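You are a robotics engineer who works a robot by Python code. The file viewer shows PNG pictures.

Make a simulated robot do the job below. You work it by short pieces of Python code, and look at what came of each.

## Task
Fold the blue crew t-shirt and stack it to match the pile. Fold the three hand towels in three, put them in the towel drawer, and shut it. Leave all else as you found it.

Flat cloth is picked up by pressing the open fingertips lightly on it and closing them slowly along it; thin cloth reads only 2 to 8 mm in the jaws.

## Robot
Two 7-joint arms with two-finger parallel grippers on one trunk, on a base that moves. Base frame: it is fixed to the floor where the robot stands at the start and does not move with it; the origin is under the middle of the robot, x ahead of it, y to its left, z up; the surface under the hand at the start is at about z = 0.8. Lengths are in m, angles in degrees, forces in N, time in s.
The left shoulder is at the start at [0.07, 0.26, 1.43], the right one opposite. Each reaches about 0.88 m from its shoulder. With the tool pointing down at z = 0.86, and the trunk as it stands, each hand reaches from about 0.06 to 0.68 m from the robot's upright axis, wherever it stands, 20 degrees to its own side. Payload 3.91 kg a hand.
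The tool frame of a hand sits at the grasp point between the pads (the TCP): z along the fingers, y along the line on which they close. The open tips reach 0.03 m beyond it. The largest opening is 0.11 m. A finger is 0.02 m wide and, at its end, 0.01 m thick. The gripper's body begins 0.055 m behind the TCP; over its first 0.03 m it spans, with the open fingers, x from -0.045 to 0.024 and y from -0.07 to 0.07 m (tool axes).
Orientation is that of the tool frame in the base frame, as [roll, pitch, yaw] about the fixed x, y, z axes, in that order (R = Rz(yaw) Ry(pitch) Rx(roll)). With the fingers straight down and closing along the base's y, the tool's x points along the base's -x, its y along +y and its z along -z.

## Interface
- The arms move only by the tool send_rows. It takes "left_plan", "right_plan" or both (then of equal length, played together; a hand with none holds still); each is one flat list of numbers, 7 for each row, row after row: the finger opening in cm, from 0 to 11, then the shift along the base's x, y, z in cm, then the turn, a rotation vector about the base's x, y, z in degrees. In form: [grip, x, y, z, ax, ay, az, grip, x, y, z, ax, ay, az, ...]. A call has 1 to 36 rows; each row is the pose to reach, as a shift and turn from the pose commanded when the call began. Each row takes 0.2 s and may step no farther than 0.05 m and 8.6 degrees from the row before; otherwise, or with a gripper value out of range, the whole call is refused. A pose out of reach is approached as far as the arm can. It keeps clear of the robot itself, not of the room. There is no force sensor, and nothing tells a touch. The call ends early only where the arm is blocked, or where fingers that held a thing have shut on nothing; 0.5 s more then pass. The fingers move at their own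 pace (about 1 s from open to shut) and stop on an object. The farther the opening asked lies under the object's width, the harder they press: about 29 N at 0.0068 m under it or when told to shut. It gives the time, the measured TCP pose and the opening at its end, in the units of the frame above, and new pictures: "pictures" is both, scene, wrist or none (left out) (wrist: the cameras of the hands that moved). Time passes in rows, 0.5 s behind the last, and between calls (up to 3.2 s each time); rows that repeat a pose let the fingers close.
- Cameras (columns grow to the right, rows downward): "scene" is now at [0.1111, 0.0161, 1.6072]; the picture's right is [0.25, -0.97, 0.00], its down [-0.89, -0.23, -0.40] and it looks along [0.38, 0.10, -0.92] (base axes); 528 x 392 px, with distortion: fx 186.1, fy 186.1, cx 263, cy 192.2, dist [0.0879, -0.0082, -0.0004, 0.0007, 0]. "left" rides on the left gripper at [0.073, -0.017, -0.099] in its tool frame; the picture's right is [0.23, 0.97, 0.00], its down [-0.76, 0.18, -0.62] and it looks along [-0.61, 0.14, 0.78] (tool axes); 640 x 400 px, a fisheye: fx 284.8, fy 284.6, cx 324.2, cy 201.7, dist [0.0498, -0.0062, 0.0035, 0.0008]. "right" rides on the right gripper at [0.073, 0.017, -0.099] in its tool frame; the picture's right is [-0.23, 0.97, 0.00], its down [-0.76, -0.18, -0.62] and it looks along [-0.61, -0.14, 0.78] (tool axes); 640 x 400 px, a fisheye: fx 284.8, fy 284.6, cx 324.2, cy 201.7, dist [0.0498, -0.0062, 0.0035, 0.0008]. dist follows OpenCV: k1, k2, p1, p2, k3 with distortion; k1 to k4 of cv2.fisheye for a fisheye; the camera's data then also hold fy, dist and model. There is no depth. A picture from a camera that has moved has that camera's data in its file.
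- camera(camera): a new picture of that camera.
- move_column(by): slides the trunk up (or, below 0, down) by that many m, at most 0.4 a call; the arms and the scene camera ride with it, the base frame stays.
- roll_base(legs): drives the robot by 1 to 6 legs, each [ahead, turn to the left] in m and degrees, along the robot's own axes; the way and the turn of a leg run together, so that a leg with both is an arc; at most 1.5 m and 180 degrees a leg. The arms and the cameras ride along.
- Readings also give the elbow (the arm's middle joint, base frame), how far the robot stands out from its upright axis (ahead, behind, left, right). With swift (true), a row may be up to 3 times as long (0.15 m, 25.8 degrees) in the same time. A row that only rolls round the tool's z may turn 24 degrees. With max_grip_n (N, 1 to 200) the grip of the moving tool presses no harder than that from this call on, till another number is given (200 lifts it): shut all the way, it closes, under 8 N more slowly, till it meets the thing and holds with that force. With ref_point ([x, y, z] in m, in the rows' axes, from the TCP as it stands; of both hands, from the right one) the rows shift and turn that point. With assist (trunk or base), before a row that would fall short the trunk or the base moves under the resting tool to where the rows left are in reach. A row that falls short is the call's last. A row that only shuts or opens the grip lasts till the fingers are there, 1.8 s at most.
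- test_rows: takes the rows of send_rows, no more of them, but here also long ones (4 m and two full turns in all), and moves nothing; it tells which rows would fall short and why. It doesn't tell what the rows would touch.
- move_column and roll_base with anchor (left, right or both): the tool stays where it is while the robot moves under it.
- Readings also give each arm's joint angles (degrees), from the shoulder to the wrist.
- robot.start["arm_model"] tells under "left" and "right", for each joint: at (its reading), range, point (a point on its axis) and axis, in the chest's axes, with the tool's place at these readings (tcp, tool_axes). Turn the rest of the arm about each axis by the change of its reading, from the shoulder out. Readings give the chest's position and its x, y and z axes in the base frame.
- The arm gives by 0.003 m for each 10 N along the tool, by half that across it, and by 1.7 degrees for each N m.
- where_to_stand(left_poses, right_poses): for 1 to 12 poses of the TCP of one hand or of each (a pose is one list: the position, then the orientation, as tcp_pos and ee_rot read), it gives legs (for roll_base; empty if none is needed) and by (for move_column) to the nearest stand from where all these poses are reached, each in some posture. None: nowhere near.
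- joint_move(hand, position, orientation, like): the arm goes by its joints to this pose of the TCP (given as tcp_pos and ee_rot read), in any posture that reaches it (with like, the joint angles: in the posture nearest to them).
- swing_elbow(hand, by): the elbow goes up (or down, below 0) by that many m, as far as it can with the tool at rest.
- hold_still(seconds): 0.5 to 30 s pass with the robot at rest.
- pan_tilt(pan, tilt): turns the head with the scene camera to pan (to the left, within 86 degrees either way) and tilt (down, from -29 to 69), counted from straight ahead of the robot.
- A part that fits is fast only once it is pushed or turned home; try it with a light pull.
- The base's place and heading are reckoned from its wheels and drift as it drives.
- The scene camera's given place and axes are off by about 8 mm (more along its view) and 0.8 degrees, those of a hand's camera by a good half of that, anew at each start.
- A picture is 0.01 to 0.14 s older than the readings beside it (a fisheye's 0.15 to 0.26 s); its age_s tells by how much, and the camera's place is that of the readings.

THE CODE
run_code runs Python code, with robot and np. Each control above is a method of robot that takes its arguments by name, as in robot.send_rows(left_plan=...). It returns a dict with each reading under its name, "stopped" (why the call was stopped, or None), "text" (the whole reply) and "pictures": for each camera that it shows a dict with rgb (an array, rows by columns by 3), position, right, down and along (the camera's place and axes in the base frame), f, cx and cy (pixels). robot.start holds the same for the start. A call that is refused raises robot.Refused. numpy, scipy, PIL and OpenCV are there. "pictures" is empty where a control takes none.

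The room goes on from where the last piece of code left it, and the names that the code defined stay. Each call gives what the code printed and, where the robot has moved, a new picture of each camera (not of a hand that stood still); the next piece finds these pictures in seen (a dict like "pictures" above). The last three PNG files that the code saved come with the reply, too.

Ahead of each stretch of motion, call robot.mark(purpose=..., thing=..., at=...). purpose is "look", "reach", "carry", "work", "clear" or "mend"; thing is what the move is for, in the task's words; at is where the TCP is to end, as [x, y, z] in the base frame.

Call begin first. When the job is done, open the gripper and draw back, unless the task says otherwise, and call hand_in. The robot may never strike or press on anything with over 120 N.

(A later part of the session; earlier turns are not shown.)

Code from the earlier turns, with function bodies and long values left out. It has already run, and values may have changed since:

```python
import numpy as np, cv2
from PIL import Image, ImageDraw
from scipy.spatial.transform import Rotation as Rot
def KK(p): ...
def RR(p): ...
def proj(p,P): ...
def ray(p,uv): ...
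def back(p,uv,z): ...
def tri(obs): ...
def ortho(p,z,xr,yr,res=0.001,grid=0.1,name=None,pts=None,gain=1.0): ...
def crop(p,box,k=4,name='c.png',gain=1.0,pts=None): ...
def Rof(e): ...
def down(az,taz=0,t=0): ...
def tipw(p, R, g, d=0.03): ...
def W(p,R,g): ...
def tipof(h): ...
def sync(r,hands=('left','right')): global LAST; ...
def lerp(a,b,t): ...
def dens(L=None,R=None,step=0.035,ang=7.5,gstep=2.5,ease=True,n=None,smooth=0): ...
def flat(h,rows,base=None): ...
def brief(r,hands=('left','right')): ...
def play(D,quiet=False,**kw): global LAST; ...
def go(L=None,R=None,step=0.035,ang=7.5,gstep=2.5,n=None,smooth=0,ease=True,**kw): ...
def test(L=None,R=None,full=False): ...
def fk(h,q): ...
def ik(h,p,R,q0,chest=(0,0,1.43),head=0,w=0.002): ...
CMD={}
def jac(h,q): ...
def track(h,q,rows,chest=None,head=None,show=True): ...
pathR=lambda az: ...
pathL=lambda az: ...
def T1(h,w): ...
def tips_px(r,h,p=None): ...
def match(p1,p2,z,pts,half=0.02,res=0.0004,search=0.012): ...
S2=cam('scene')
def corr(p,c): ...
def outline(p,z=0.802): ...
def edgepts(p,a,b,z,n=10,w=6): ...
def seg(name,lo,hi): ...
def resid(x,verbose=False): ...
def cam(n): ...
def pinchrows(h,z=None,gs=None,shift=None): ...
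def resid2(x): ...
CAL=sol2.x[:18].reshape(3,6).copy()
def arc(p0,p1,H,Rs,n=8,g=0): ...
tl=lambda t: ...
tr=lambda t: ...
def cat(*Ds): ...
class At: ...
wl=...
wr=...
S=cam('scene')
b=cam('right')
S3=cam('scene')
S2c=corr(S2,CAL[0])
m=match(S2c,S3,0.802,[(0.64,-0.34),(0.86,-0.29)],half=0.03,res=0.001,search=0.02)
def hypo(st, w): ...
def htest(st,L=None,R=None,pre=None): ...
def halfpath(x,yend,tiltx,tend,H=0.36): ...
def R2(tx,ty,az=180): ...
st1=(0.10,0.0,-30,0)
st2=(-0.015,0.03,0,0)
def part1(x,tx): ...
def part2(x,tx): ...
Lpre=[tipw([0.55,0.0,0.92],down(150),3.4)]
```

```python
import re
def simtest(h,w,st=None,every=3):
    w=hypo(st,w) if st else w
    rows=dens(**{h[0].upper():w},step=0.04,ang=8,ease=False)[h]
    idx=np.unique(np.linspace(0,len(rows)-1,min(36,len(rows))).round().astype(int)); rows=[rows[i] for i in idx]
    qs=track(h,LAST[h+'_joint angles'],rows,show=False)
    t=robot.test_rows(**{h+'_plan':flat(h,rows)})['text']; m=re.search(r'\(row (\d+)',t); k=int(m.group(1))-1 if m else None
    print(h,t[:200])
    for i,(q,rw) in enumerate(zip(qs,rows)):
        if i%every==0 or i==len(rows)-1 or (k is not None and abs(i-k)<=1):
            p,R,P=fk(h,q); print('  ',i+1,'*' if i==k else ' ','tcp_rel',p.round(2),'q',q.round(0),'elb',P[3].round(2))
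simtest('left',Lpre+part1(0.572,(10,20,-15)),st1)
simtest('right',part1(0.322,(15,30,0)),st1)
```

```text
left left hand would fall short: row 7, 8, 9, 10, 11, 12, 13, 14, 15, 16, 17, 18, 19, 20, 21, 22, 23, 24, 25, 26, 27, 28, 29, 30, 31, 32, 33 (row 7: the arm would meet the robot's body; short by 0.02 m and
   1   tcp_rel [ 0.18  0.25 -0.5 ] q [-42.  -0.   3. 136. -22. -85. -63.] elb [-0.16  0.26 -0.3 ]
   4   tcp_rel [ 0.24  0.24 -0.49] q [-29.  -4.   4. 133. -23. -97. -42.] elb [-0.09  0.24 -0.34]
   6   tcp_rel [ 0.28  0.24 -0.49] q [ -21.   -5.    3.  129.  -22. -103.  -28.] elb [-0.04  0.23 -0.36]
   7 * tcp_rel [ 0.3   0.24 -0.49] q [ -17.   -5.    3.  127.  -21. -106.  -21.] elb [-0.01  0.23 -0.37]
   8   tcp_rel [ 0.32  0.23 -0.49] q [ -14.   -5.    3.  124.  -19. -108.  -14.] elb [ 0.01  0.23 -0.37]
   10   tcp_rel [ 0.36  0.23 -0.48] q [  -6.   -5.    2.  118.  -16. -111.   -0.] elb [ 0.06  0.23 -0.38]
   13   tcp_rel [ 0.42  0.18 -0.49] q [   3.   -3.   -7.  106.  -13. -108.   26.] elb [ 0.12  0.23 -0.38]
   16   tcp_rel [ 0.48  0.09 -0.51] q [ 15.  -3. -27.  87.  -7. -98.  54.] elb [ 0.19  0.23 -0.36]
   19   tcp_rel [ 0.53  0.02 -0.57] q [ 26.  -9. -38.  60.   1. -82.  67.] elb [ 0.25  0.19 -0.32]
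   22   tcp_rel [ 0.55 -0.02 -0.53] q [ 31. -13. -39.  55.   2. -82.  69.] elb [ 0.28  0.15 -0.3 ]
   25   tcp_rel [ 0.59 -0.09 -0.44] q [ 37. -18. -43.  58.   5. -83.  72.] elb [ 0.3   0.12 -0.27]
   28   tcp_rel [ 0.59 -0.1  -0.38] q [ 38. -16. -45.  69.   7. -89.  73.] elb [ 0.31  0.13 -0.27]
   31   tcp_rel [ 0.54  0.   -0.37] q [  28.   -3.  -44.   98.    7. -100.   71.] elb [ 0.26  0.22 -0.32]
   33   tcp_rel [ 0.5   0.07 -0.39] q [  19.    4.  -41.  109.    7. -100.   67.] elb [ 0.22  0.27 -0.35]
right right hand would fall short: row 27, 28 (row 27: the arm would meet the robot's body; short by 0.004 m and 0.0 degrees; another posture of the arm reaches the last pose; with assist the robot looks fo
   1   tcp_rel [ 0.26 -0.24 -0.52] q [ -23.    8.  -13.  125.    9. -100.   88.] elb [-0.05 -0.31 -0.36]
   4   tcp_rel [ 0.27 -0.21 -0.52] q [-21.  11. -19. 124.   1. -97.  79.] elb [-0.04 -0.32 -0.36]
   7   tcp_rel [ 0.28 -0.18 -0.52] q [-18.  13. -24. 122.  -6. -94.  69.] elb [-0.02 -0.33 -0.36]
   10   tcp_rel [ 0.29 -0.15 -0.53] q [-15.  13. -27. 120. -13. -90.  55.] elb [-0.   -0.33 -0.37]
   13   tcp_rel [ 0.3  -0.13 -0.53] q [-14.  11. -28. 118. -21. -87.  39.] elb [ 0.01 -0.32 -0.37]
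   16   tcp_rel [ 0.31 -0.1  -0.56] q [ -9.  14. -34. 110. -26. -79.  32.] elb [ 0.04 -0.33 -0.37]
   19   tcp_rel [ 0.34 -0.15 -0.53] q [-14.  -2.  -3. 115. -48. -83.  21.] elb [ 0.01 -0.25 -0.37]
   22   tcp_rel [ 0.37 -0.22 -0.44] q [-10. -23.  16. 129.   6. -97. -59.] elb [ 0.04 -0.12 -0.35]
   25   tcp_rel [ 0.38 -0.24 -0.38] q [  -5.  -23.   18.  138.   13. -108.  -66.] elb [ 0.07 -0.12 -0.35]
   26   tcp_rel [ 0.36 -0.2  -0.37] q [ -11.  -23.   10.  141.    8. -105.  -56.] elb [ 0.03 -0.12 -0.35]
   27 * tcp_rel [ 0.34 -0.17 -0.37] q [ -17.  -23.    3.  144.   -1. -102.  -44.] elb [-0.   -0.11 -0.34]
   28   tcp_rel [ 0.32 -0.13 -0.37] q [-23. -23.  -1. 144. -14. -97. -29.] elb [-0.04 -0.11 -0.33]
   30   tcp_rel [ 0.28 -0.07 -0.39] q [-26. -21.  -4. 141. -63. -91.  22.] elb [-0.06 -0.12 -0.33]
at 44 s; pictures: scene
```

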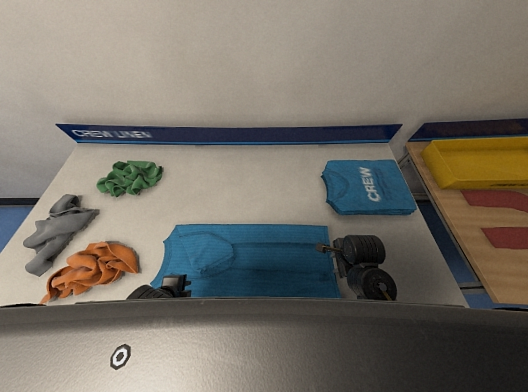

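```python
def rel2w(st,p,az,t=0,g=3.4,taz=0):
    A=Rot.from_euler('z',st[2],degrees=True); return tipw(A.apply(p)+np.array([st[0],st[1],0]),A*down(az,taz,t),g)
for st1 in ((0.10,0.0,-30,0),(0.06,0.0,-20,0)):
    Lpre=[rel2w(st1,[0.42,0.2,0.9],150,20)]
    for txl,txr in (((10,25,-15),(15,35,0)),((20,30,-20),(20,45,-10))):
        print(st1,txl,htest(st1,Lpre+part1(0.572,txl),[part1(0.322,txr)[0]]+part1(0.322,txr)))
for st2 in ((-0.015,0.03,0,0),(0.0,0.03,-10,0),(0.06,0.0,-20,0)):
    Lpre=[rel2w(st2,[0.42,0.2,0.9],150,20)]
    for txl,txr in (((10,25,-15),(20,40,0)),((15,25,-20),(30,45,-10))):
        print(st2,txl,htest(st2,Lpre+part2(0.572,txl),[part1(0.322,txr)[0]]+part2(0.322,txr)))
```

```text
(0.1, 0.0, -30, 0) (10, 25, -15) right hand would fall short: row 6, 7 (row 6: joint 4 at its end (1 is at the shoulder); short by 0.022 m and 0.0 degrees; another posture of the arm reaches the last pose; with assist the robot looks for a place from which the rows are in reach)
(0.1, 0.0, -30, 0) (20, 30, -20) right hand would fall short: row 6, 7 (row 6: joint 4 at its end (1 is at the shoulder); short by 0.017 m and 0.0 degrees; another posture of the arm reaches the last pose; with assist the robot looks for a place from which the rows are in reach)
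(0.06, 0.0, -20, 0) (10, 25, -15) left hand would fall short: row 2, 3, 4, 5, 6 (row 2: the arm would meet the robot's body; short by 0.062 m and 10.0 degrees; another posture of the arm reaches the last pose; with assist the robot looks for a place from which the rows are in reach)
right hand would fall short: row 6, 7 (row 6: joint 4 at its end (1 is at the shoulder); short by 0.041 m and 0.0 degrees; another posture of the arm reaches the last pose; with assist the robot looks for a place from which the rows are in reach)
(0.06, 0.0, -20, 0) (20, 30, -20) left hand would fall short: row 2, 3, 4, 5 (row 2: the arm would meet the robot's body; short by 0.033 m and 5.0 degrees; another posture of the arm reaches the last pose; with assist the robot looks for a place from which the rows are in reach)
right hand would fall short: row 6, 7 (row 6: joint 4 at its end (1 is at the shoulder); short by 0.033 m and 0.0 degrees; another posture of the arm reaches the last pose; with assist the robot looks for a place from which the rows are in reach)
(-0.015, 0.03, 0, 0) (10, 25, -15) left hand would fall short: row 2 (row 2: the arm would meet the robot's body; short by 0.079 m and 7.0 degrees; another posture of the arm reaches the last pose; with assist the robot looks for a place from which the rows are in reach)
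right hand would fall short: row 2, 3, 4, 5 (row 2: the arm would meet the robot's body; short by 0.035 m and 5.0 degrees; another posture of the arm reaches the last pose; with assist the robot looks for a place from which the rows are in reach)
(-0.015, 0.03, 0, 0) (15, 25, -20) left hand would fall short: row 2 (row 2: the arm would meet the robot's body; short by 0.07 m and 6.0 degrees; another posture of the arm reaches the last pose; with assist the robot looks for a place from which the rows are in reach)
right hand would fall short: row 3, 4, 5 (row 3: the arm would meet the robot's body; short by 0.103 m and 12.0 degrees; another posture of the arm reaches the last pose; with assist the robot looks for a place from which the rows are in reach)
(0.0, 0.03, -10, 0) (10, 25, -15) every row is in reach
(0.0, 0.03, -10, 0) (15, 25, -20) right hand would fall short: row 3, 4, 5 (row 3: the arm would meet the robot's body; short by 0.099 m and 12.0 degrees; another posture of the arm reaches the last pose; with assist the robot looks for a place from which the rows are in reach)
(0.06, 0.0, -20, 0) (10, 25, -15) left hand would fall short: row 4 (row 4: the arm would meet the robot's body; short by 0.113 m and 0.0 degrees; another posture of the arm reaches the last pose; with assist the robot looks for a place from which the rows are in reach)
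right hand would fall short: row 5 (row 5: the arm would meet the other arm; short by 0.06 m and 0.0 degrees; no clear posture reaches the last pose from here; it does with the base -0.3 m ahead and 0.0 to the left and the trunk moved by -0.3; it does with the tool turned by [13.0, 5.0, 5.0] degrees about the base axes; with assist the robot looks for a place from which the rows are in reach)
(0.06, 0.0, -20, 0) (15, 25, -20) left hand would fall short: row 3, 4 (row 3: the arm would meet the robot's body; short by 0.019 m and 1.0 degrees; another posture of the arm reaches the last pose; with assist the robot looks for a place from which the rows are in reach)
right hand would fall short: row 3, 4, 5 (row 3: the arm would meet the robot's body; short by 0.103 m and 13.0 degrees; the last pose is in reach with the trunk moved by -0.7 m; with assist the robot looks for a place from which the rows are in reach)
at 44 s; pictures: scene
```

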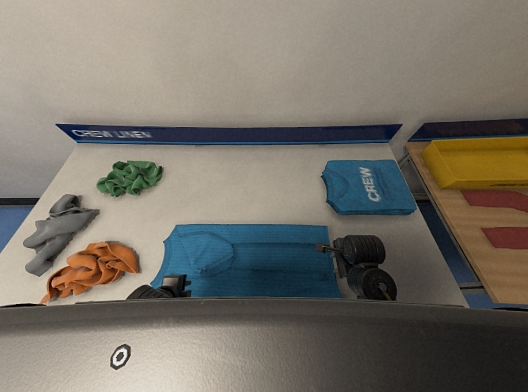

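```python
def hp(x,T,ya=-0.44,H=0.37,ye=-0.11):
    yf=ye-0.275
    return [tipw([x,-0.245,0.87],R2(*T[0]),3.4),tipw([x,-0.245,0.803],R2(*T[0]),3.4),tipw([x,-0.30,0.87],R2(*T[0]),0),tipw([x,ya+0.03,1.05],R2(*T[1]),0),tipw([x,ya,0.8+H],R2(*T[1]),0),
            tipw([x,yf,1.075],R2(*T[1]),0),tipw([x,yf+0.14,0.98],R2(*T[2]),0),tipw([x,ye,0.84],R2(*T[3]),0),tipw([x,ye+0.07,0.83],R2(T[3][0],0),4)]
for st in ((0.10,0.05,-35,0),(0.064,0.075,-35,0),(0.09,0.08,-45,0),(0.057,0.113,-45,0)):
    Lpre=[rel2w(st,[0.42,0.2,0.9],150,20)]
    for TL,TR in ((((10,0),(15,-35),(15,-30),(10,-25)),((5,0),(35,-25),(30,-15),(15,-5))),(((10,0),(25,-35),(20,-30),(15,-15)),((0,0),(40,-10),(35,0),(15,0)))):
        a=hp(0.572,TL); b=hp(0.322,TR)
        print(st,TL,'\n   ',htest(st,Lpre+a,b[:1]+b)[:420])
```

```text
(0.1, 0.05, -35, 0) ((10, 0), (15, -35), (15, -30), (10, -25)) 
    right hand would fall short: row 6, 7 (row 6: joint 4 at its end (1 is at the shoulder); short by 0.042 m and 0.0 degrees; another posture of the arm reaches the last pose; with assist the robot looks for a place from which the rows are in reach)
(0.1, 0.05, -35, 0) ((10, 0), (25, -35), (20, -30), (15, -15)) 
    right hand would fall short: row 1, 2, 4, 5, 6, 7 (row 1: the arm would meet the robot's body; short by 0.015 m and 10.0 degrees; another posture of the arm reaches the last pose; with assist the robot looks for a place from which the rows are in reach)
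(0.064, 0.075, -35, 0) ((10, 0), (15, -35), (15, -30), (10, -25)) 
    left hand would fall short: row 3, 4 (row 3: the arm would meet the robot's body; short by 0.021 m and 0.0 degrees; another posture of the arm reaches the last pose; with assist the robot looks for a place from which the rows are in reach)
(0.064, 0.075, -35, 0) ((10, 0), (25, -35), (20, -30), (15, -15)) 
    left hand would fall short: row 3, 4 (row 3: the arm would meet the robot's body; short by 0.021 m and 0.0 degrees; another posture of the arm reaches the last pose; with assist the robot looks for a place from which the rows are in reach)
right hand would fall short: row 1, 2 (row 1: the arm would meet the robot's body; short by 0.012 m and 8.0 degrees; another posture of the arm reaches the last pose; with assist t
(0.09, 0.08, -45, 0) ((10, 0), (15, -35), (15, -30), (10, -25)) 
    every row is in reach
(0.09, 0.08, -45, 0) ((10, 0), (25, -35), (20, -30), (15, -15)) 
    right hand would fall short: row 1, 2 (row 1: the arm would meet the robot's body; short by 0.014 m and 8.0 degrees; another posture of the arm reaches the last pose; with assist the robot looks for a place from which the rows are in reach)
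(0.057, 0.113, -45, 0) ((10, 0), (15, -35), (15, -30), (10, -25)) 
    every row is in reach
(0.057, 0.113, -45, 0) ((10, 0), (25, -35), (20, -30), (15, -15)) 
    every row is in reach
at 44 s; pictures: scene
```

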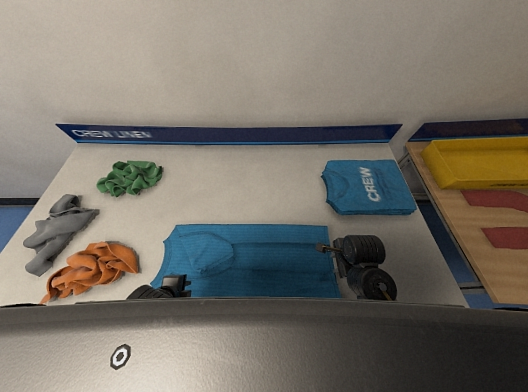

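```python
st=(0.052,0.105,-45,0); TL=((10,0),(15,-35),(15,-30),(10,-25)); TR=((3,0),(35,-25),(30,-15),(15,-5))
Lpre=[rel2w(st,[0.42,0.2,0.9],150,20)]
for ye in (-0.15,-0.05,0.0):
    a=hp(0.572,TL,ye=ye); b=hp(0.322,TR,ye=ye); print(ye,htest(st,Lpre+a,b[:1]+b)[:420])
robot.mark(purpose="reach",thing="blue crew t-shirt",at=[0.572,-0.245,0.9])
r=robot.roll_base(legs=[[-0.025,-45],[-0.135,0]]); sync(r); brief(r)
S=cam('scene'); ortho(S,0.805,(0.1,1.15),(-0.8,0.6),0.001,name='a.png')
```

```text
-0.15 every row is in reach
-0.05 every row is in reach
0.0 right hand would fall short: row 7, 8, 9, 10 (row 7: joint 5, 7 at its end (1 is at the shoulder); short by 0.02 m and 0.0 degrees; the last pose is in reach with the trunk moved by -0.7 m; with assist the robot looks for a place from which the rows are in reach)
left tcp [0.3375, 0.1702, 0.9291] err_mm [0. 0. 0.] rot [169.8, 0.0, 44.7] aerr 0.0 open 0.039 j [-45.7, 2.4, 3.1, 136.7, -23.8, -80.2, -66.4] elb [0.12, 0.428, 1.143]
right tcp [0.0479, -0.2489, 0.9101] err_mm [0. 0. 0.] rot [179.9, 0.0, 44.5] aerr 0.0 open 0.039 j [-23.6, 7.1, -10.3, 125.2, 11.8, -100.9, 91.0] elb [-0.202, -0.07, 1.073]
t 47.6 stopped None base [0.0468, 0.1022, -45.0] chest z 1.4295
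at 48 s; pictures: scene, right, left, a.png
```

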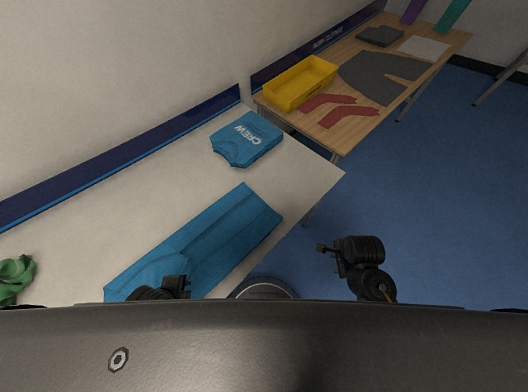

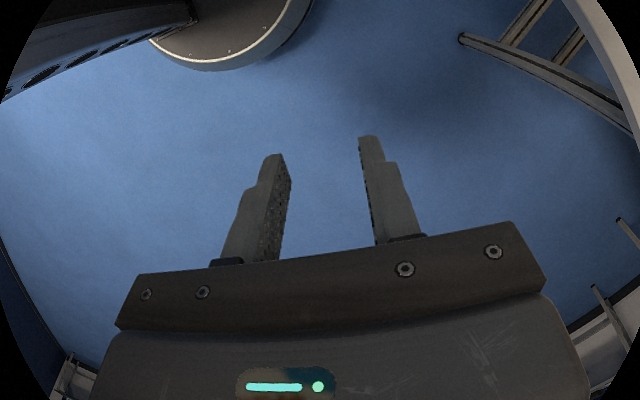

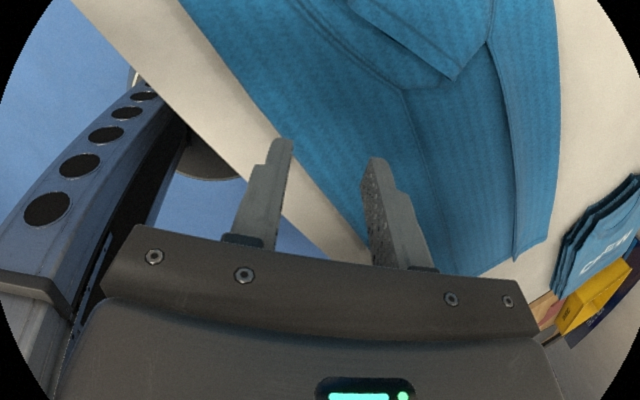

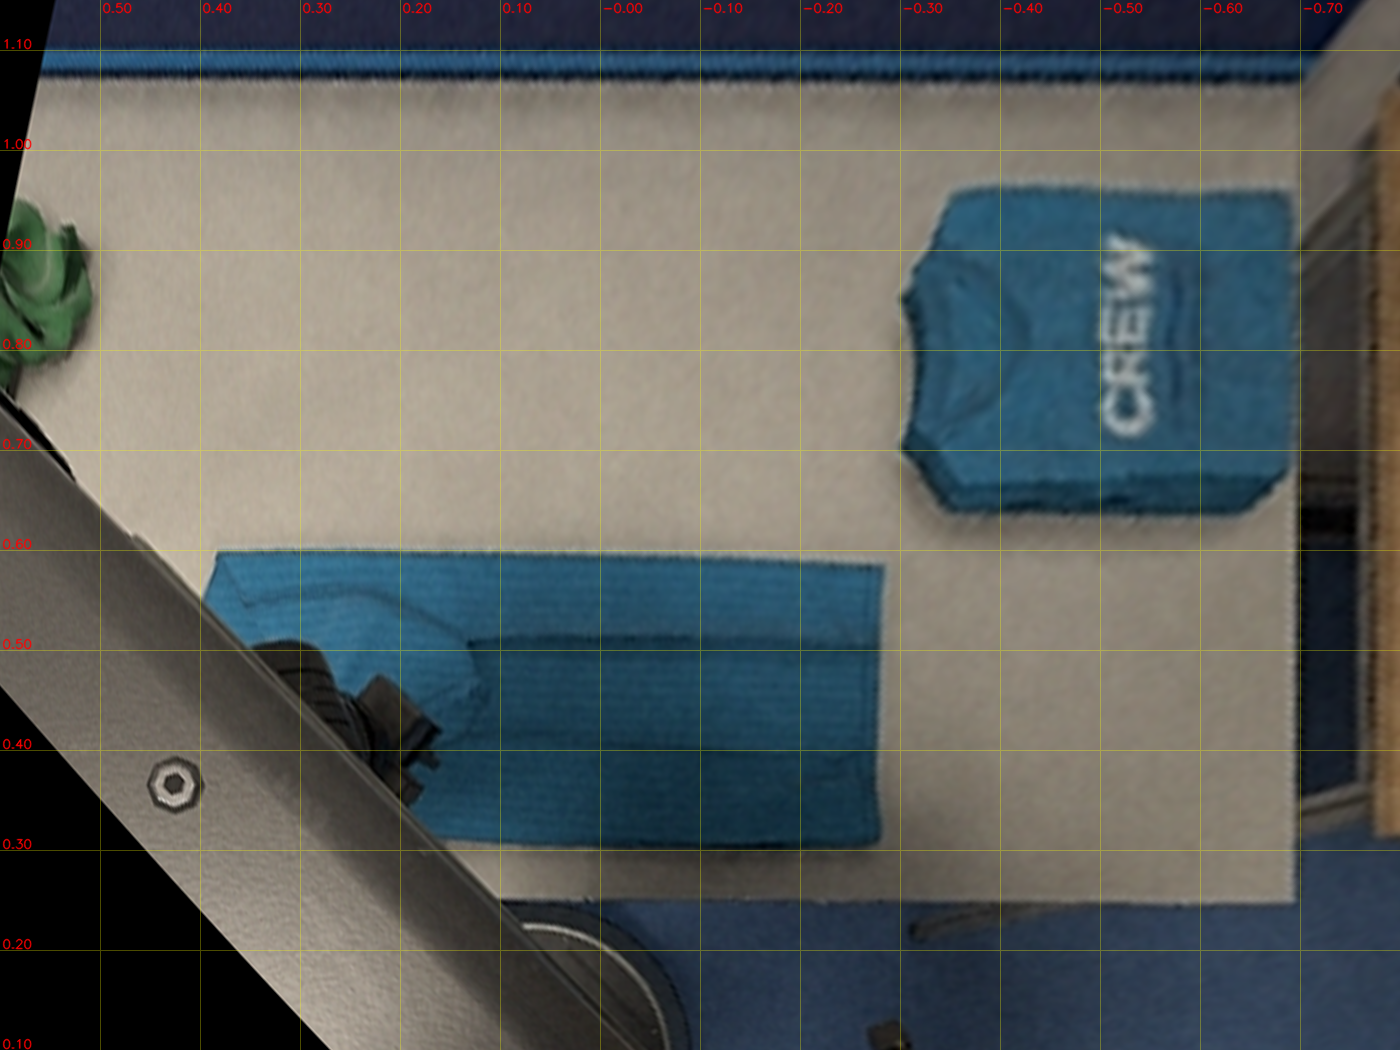

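```python
st=(0.0468,0.1022,-45,0)
wl=[rel2w(st,[0.42,0.2,0.9],150,20),tipw([0.570,-0.253,0.845],R2(10,0),3.6)]
wr=[tipw([0.19,-0.253,0.885],down(115,0,3),3.6),tipw([0.325,-0.253,0.845],R2(3,0),3.6)]
D=dens(wl,wr,step=0.045,ang=8.3,smooth=2); test(D['left'],D['right']); print(len(D['left']))
```

```text
every row is in reach
19
at 48 s; pictures: scene
```

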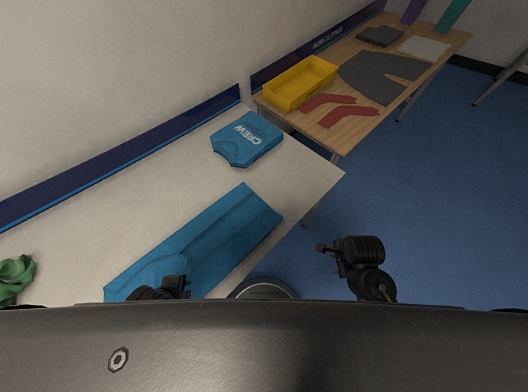

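```python
robot.mark(purpose="reach",thing="blue crew t-shirt",at=list(wl[-1][0]))
r=play(D)
a=cam('left'); b=cam('right')
Image.fromarray(np.hstack([ortho(a,0.808,(0.45,0.68),(-0.37,-0.15),0.0004,grid=0.05,gain=1.3),ortho(b,0.808,(0.22,0.45),(-0.37,-0.15),0.0004,grid=0.05,gain=1.3)])).save('a.png')
```

```text
left tcp [0.5663, -0.2538, 0.8742] err_mm [ 1.5 -0.8 -0.3] rot [179.9, 10.1, -179.6] aerr 0.4 open 0.0362 j [36.8, -10.6, -21.6, 40.7, 17.4, -74.3, 52.3] elb [0.398, 0.008, 1.151]
right tcp [0.3244, -0.2535, 0.8749] err_mm [ 1.  -0.5 -0.1] rot [-179.8, 3.2, 179.9] aerr 0.3 open 0.0362 j [11.0, -6.5, -20.4, 82.5, -26.0, -92.3, 2.2] elb [0.023, -0.161, 1.067]
t 51.9 stopped None base [0.0469, 0.1021, -45.0] chest z 1.4295
Traceback (most recent call last):
  File "code34", line 5, in <module>
    Image.fromarray(np.hstack([ortho(a,0.808,(0.45,0.68),(-0.37,-0.15),0.0004,grid=0.05,gain=1.3),ortho(b,0.808,(0.22,0.45),(-0.37,-0.15),0.0004,grid=0.05,gain=1.3)])).save('a.png')
                    ~~~~~~~~~^^^^^^^^^^^^^^^^^^^^^^^^^^^^^^^^^^^^^^^^^^^^^^^^^^^^^^^^^^^^^^^^^^^^^^^^^^^^^^^^^^^^^^^^^^^^^^^^^^^^^^^^^^^^^^^^^^^^^^^^^^^^^^^^^^^^^^^^^
ValueError: all the input array dimensions except for the concatenation axis must match exactly, but along dimension 0, the array at index 0 has size 576 and the array at index 1 has size 575
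at 52 s; pictures: scene, right, left
```

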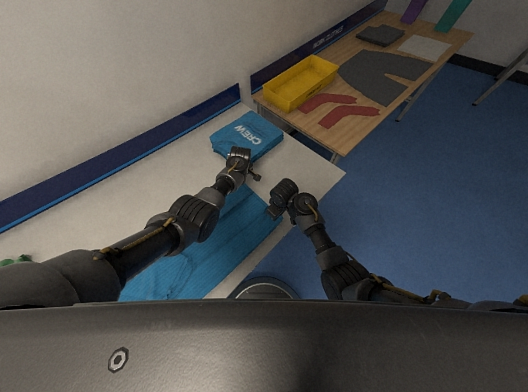

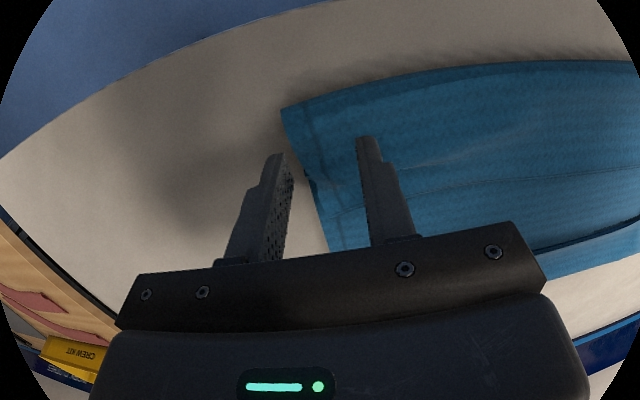

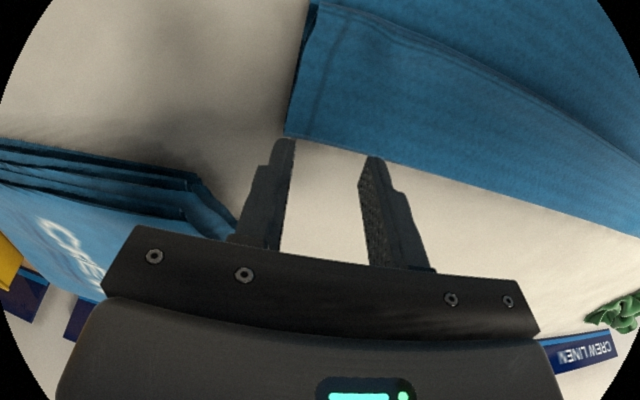

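```python
def hs(ims,name):
    H=max(i.shape[0] for i in ims); Image.fromarray(np.hstack([np.pad(i,((0,H-i.shape[0]),(0,6),(0,0))) for i in ims])).save(name)
hs([ortho(a,0.808,(0.45,0.68),(-0.37,-0.15),0.0004,grid=0.05,gain=1.3),ortho(b,0.808,(0.22,0.45),(-0.37,-0.15),0.0004,grid=0.05,gain=1.3)],'a.png')
```

```text
at 52 s; pictures: a.png
```

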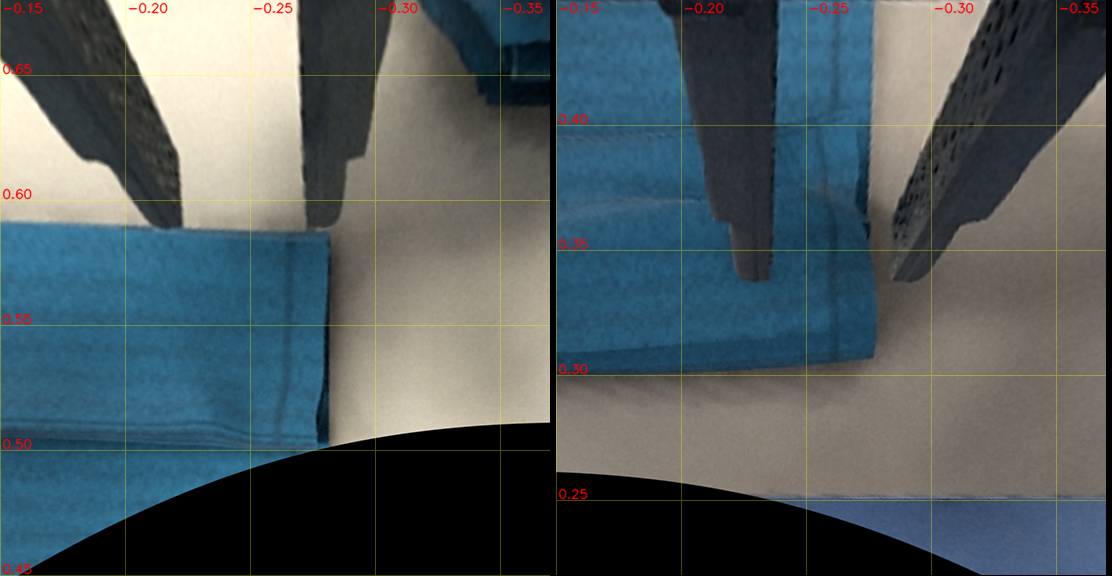

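```python
r=go([tipw([0.567,-0.254,0.8025],R2(10,0),3.6)],[tipw([0.324,-0.2505,0.8012],R2(3,0),3.6)],step=0.015)
robot.mark(purpose="work",thing="blue crew t-shirt",at=[0.567,-0.28,0.87])
D2={h:pinchrows(h)[1:] for h in CMD}
for h in D2:
    p,R,g=D2[h][-1]; D2[h]+=[(p+[0,0,0.008],R,0),(p+[0,-0.008,0.022],R,0),(p+[0,-0.018,0.04],R,0)]
r=play(D2)
a=cam('left'); b=cam('right')
Image.fromarray(np.vstack([crop(a,(180,20,480,230),3,None,1.4),crop(b,(180,20,480,230),3,None,1.4)])).save('a.png')
```

```text
left tcp [0.5633, -0.256, 0.8354] err_mm [ 1.5 -2.   3.4] rot [-179.9, 10.2, -179.7] aerr 0.4 open 0.036 j [43.7, -13.4, -18.6, 18.3, 11.5, -59.1, 58.1] elb [0.407, -0.024, 1.186]
right tcp [0.3235, -0.2515, 0.8344] err_mm [ 1.1 -1.   3.2] rot [-179.7, 3.3, 179.9] aerr 0.4 open 0.036 j [12.6, -4.1, -25.1, 74.4, -23.7, -83.9, 4.0] elb [0.02, -0.177, 1.068]
t 53.4 stopped None base [0.0468, 0.1021, -45.0] chest z 1.4297
!!! STOP/SHORT time_s: 55.3
left_tcp_pos: [0.5631, -0.2588, 0.8361]
left_ee_rot: [-179.5, 9.8, 179.9]
left_opening: 0.0147
left_joint angles: [43.6, -13.4, -18.0, 19.0, 11.3, -59.4, 57.3]
left_elbow: [0.407, -0.024, 1.185]
right_tcp_pos: [0.3248, -0.2516, 0.8349]
right_ee_rot: [180.0, 3.3, 179.8]
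right_opening: 0.017
right_joint angles: [12.6, -4.4, -24.6, 74.5, -23.9, -84.1, 3.7]
right_elbow: [0.021, -0.176, 1.068]
left joints allow a turn about the tool's z of: [260.0, -120.0]
right joints allow a turn about the tool's z of: [80.0, -300.0]
trunk travel left (down, up): [-0.94, 0.0]
robot x, y, heading: [0.0468, 0.1021, -45.0]
stands out: [0.67, 0.28, 0.33, 0.32]
chest position: [0.0487, 0.1055, 1.4293]
chest axes: [[0.7049, -0.7093, 0.0005], [0.7093, 0.7049, 0.0], [-0.0003, 0.0004, 1.0]]
head pan, tilt: [0.0, 59.9]
stopped in row 3 (right hand): the held thing left the tool; the commanded pose is now the measured one
left tcp [0.5631, -0.2588, 0.8361] err_mm [  1.3  13.2 -35.9] rot [-179.5, 9.8, 179.9] aerr 0.6 open 0.0147 j [43.6, -13.4, -18.0, 19.0, 11.3, -59.4, 57.3] elb [0.407, -0.024, 1.185]
right tcp [0.3248, -0.2516, 0.8349] err_mm [  2.4  16.9 -36.3] rot [180.0, 3.3, 179.8] aerr 0.4 open 0.017 j [12.6, -4.4, -24.6, 74.5, -23.9, -84.1, 3.7] elb [0.021, -0.176, 1.068]
t 55.3 stopped stopped in row 3 (right hand): the held thing left the tool; the commanded pose is now the measured one base [0.0468, 0.1021, -45.0] chest z 1.4293
Traceback (most recent call last):
  File "code36", line 7, in <module>
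    r=play(D2)
RuntimeError: short
at 55 s; pictures: scene, right, left
```

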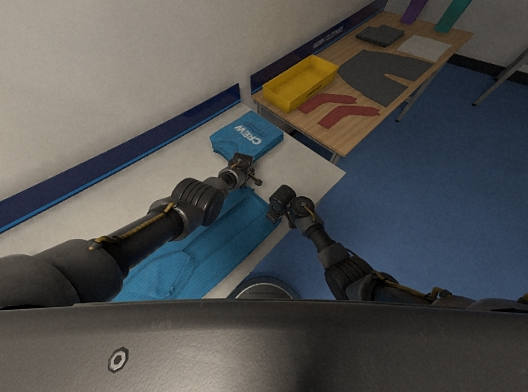

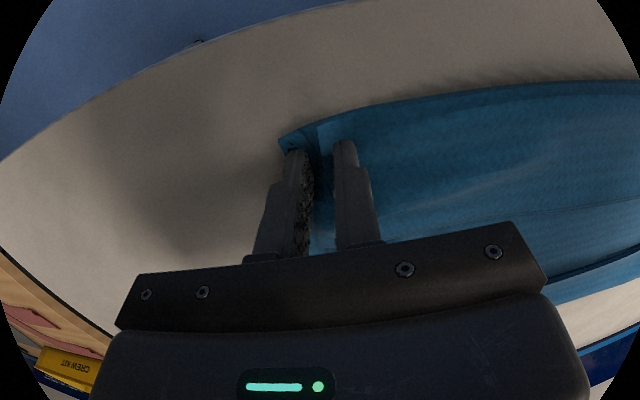

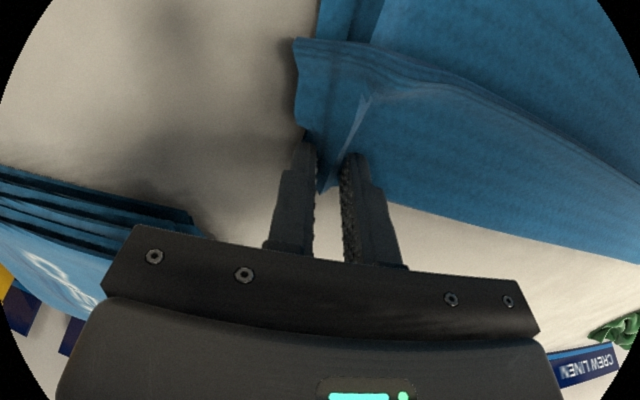

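```python
D2={}
for h in CMD:
    p,R,g=CMD[h]; p=p+[0,0,-0.0025]
    D2[h]=[(p,R,0),(p,R,0),(p,R,0),(p,R,0),(p+[0,0,0.008],R,0),(p+[0,-0.008,0.022],R,0),(p+[0,-0.018,0.04],R,0)]
r=play(D2)
a=cam('left'); b=cam('right')
Image.fromarray(np.vstack([crop(a,(180,20,480,230),3,None,1.6),crop(b,(180,20,480,230),3,None,1.8)])).save('a.png')
```

```text
left tcp [0.5632, -0.2763, 0.8725] err_mm [ 0.1  0.5 -1.1] rot [-179.4, 9.9, 179.9] aerr 0.1 open 0.0066 j [41.7, -12.6, -20.9, 30.5, 11.5, -69.1, 58.2] elb [0.404, -0.016, 1.175]
right tcp [0.3247, -0.2701, 0.8709] err_mm [-0.1 -0.5 -1.5] rot [179.7, 3.1, 179.9] aerr 0.4 open 0.005 j [12.3, -6.5, -17.8, 80.3, -27.0, -91.5, 0.6] elb [0.028, -0.168, 1.069]
t 57.8 stopped None base [0.0469, 0.1021, -45.0] chest z 1.4294
at 58 s; pictures: scene, right, left, a.png
```

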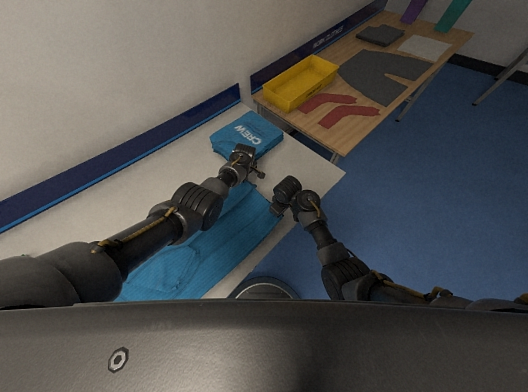

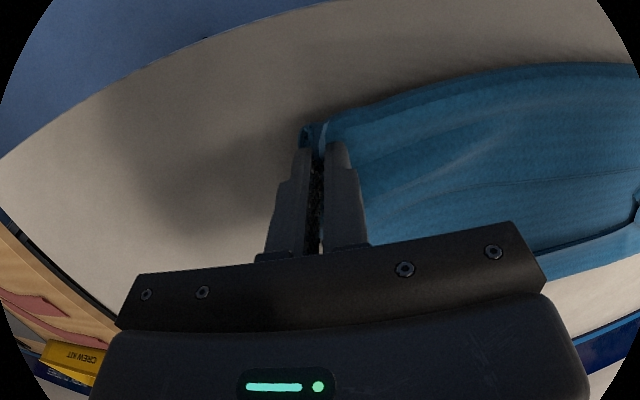

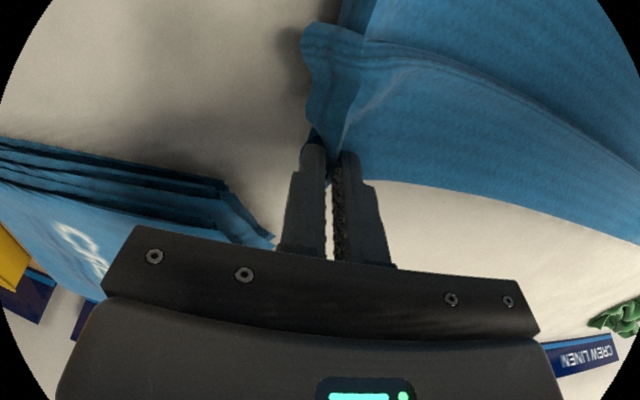

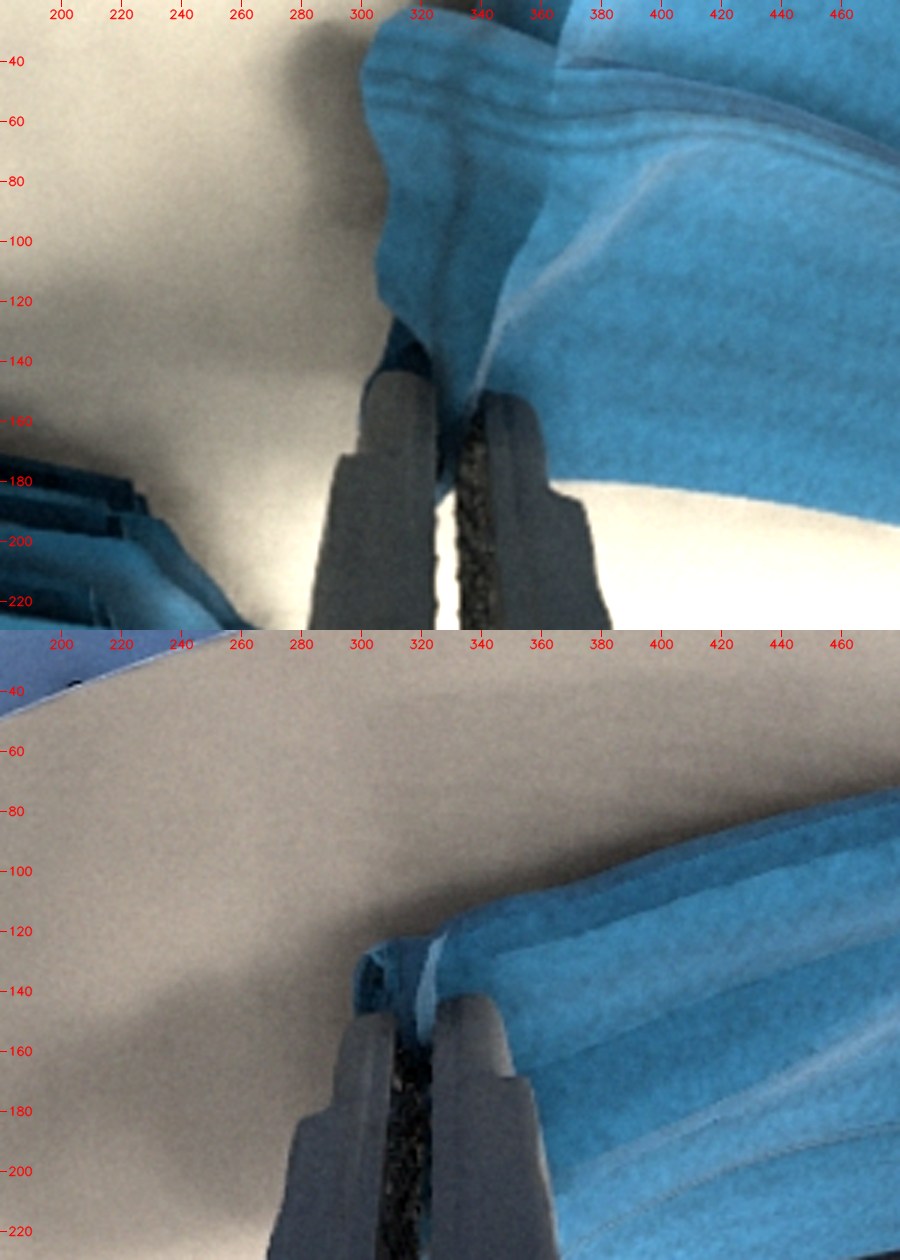

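```python
xl,xr=0.569,0.324
wl=[tipw([xl,-0.37,0.93],R2(12,-15),0),tipw([xl,-0.43,1.04],R2(15,-32),0),tipw([xl,-0.45,1.14],R2(15,-35),0)]
wr=[tipw([xr,-0.3665,0.93],R2(15,-10),0),tipw([xr,-0.4265,1.04],R2(30,-22),0),tipw([xr,-0.4465,1.14],R2(35,-25),0)]
D=dens(wl,wr,step=0.028,smooth=2); t=test(D['left'],D['right'])
if 'every row' in t['text']:
    robot.mark(purpose="work",thing="blue crew t-shirt",at=list(wl[-1][0]))
    r=play(D)
    S=cam('scene'); ortho(S,0.805,(0.1,1.0),(-0.8,0.5),0.001,name='a.png',gain=1.2); crop(S,(150,110,390,310),5,'b.png',1.3)
```

```text
every row is in reach
left tcp [0.5624, -0.433, 1.1619] err_mm [ 1.2  0.4 -1.8] rot [-144.1, 12.2, -171.3] aerr 0.1 open 0.0051 j [49.1, -17.6, -16.2, 62.1, 6.0, -75.9, 67.7] elb [0.4, -0.054, 1.218]
right tcp [0.3078, -0.4362, 1.1607] err_mm [ 1.  -0.1 -1.6] rot [-150.4, 31.2, -163.6] aerr 0.1 open 0.0048 j [19.0, -9.5, 0.7, 121.5, 4.0, -99.7, -57.8] elb [0.064, -0.191, 1.087]
t 65.2 stopped None base [0.0469, 0.1021, -45.0] chest z 1.4294
at 65 s; pictures: scene, right, left, a.png, b.png
```

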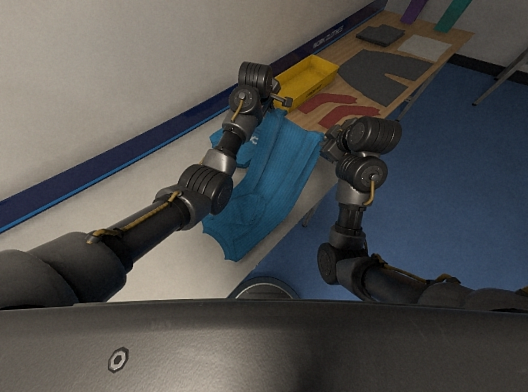

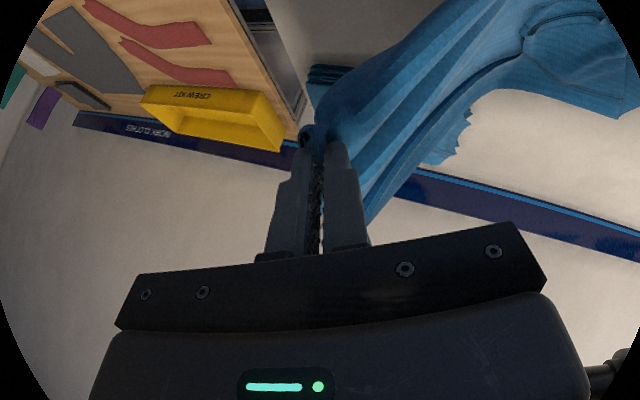

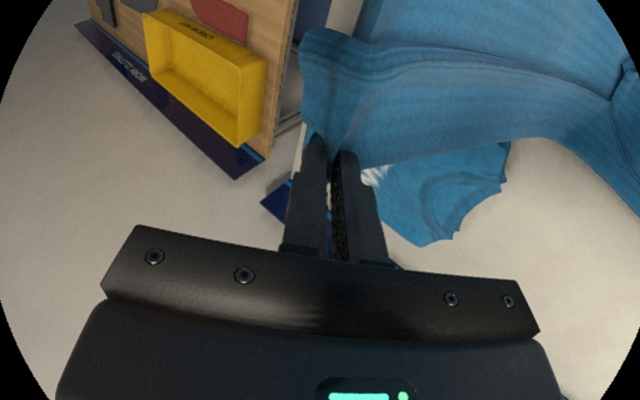

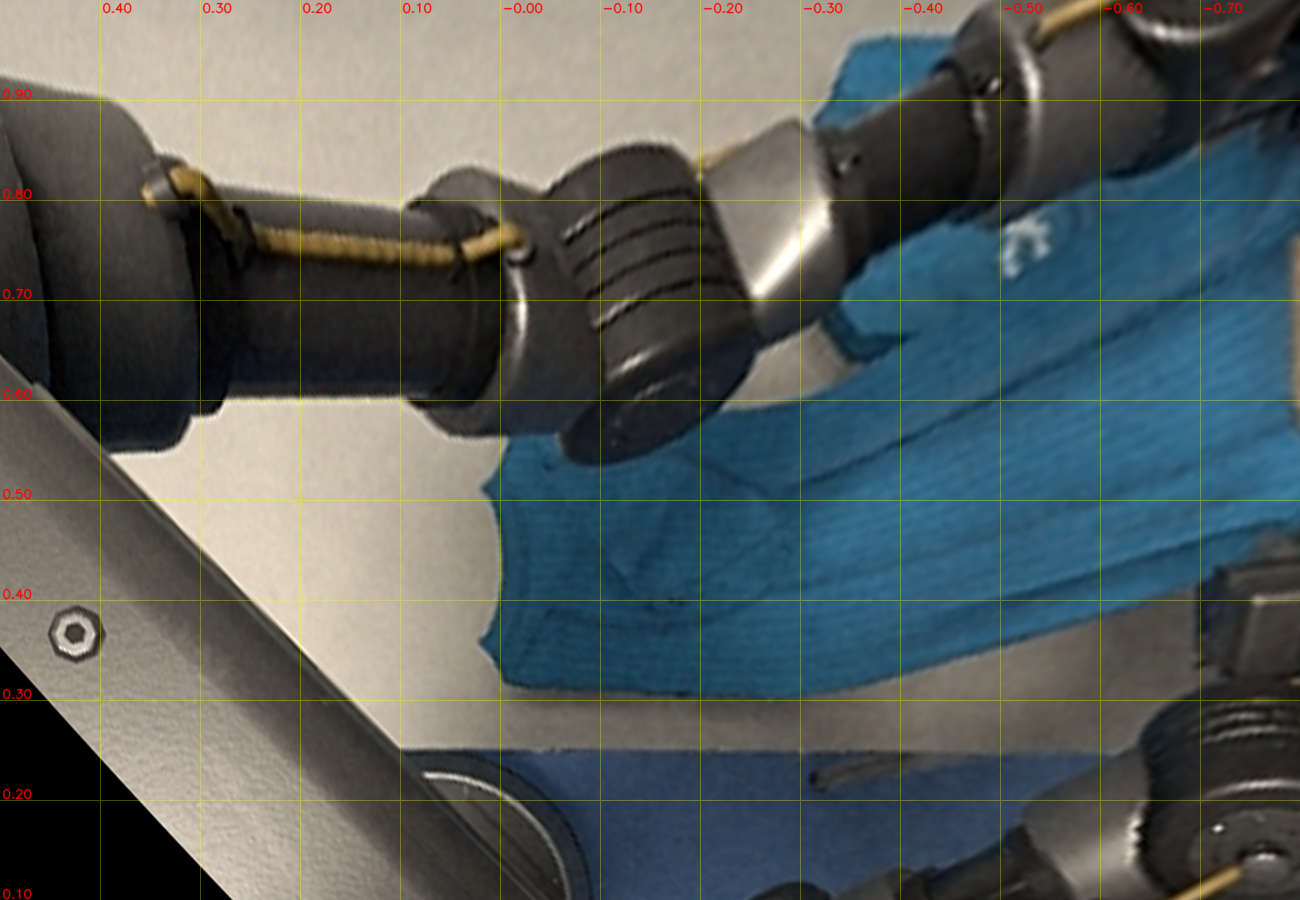

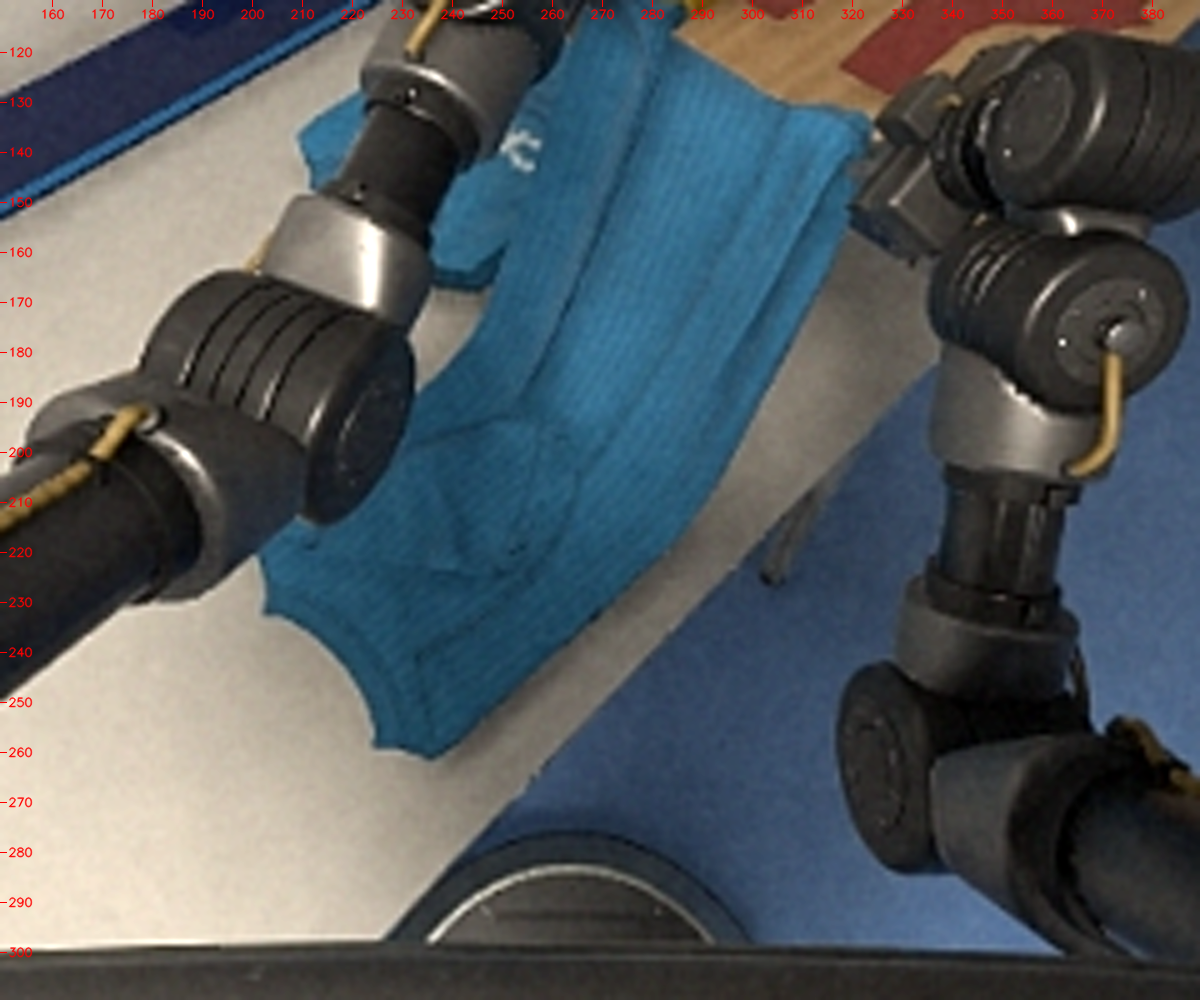

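```python
pts=[(-0.39,1.085),(-0.31,1.06),(-0.21,0.995),(-0.125,0.905),(-0.080,0.842)]
TLs=[(15,-35),(15,-35),(14,-32),(12,-30),(10,-28)]; TRs=[(35,-25),(33,-22),(30,-15),(22,-10),(15,-8)]
wl=[tipw([xl,y-0.002,z],R2(*T),0) for (y,z),T in zip(pts,TLs)]; wr=[tipw([xr,y+0.002,z],R2(*T),0) for (y,z),T in zip(pts,TRs)]
D=dens(wl,wr,step=0.028,smooth=1.5); t=test(D['left'],D['right'])
if 'every row' in t['text']:
    robot.mark(purpose="work",thing="blue crew t-shirt",at=list(wl[-1][0]))
    r=play(D)
    S=cam('scene'); ortho(S,0.812,(0.2,0.8),(-0.55,0.2),0.0007,grid=0.05,name='a.png',gain=1.2)
```

```text
every row is in reach
left tcp [0.5637, -0.0674, 0.8666] err_mm [-0.1  0.7 -1.5] rot [-151.5, 8.7, -175.0] aerr 0.3 open 0.0051 j [0.7, -5.9, 19.0, 92.3, -35.8, -64.8, 63.8] elb [0.286, 0.194, 1.053]
right tcp [0.3164, -0.0742, 0.8698] err_mm [ 0.2 -0.2 -0.9] rot [-171.5, 14.6, -177.8] aerr 0.3 open 0.0048 j [14.8, 2.9, -72.6, 92.1, -9.9, -84.2, 36.8] elb [-0.004, -0.196, 1.065]
t 70.1 stopped None base [0.0469, 0.1021, -45.0] chest z 1.4296
at 70 s; pictures: scene, right, left, a.png
```

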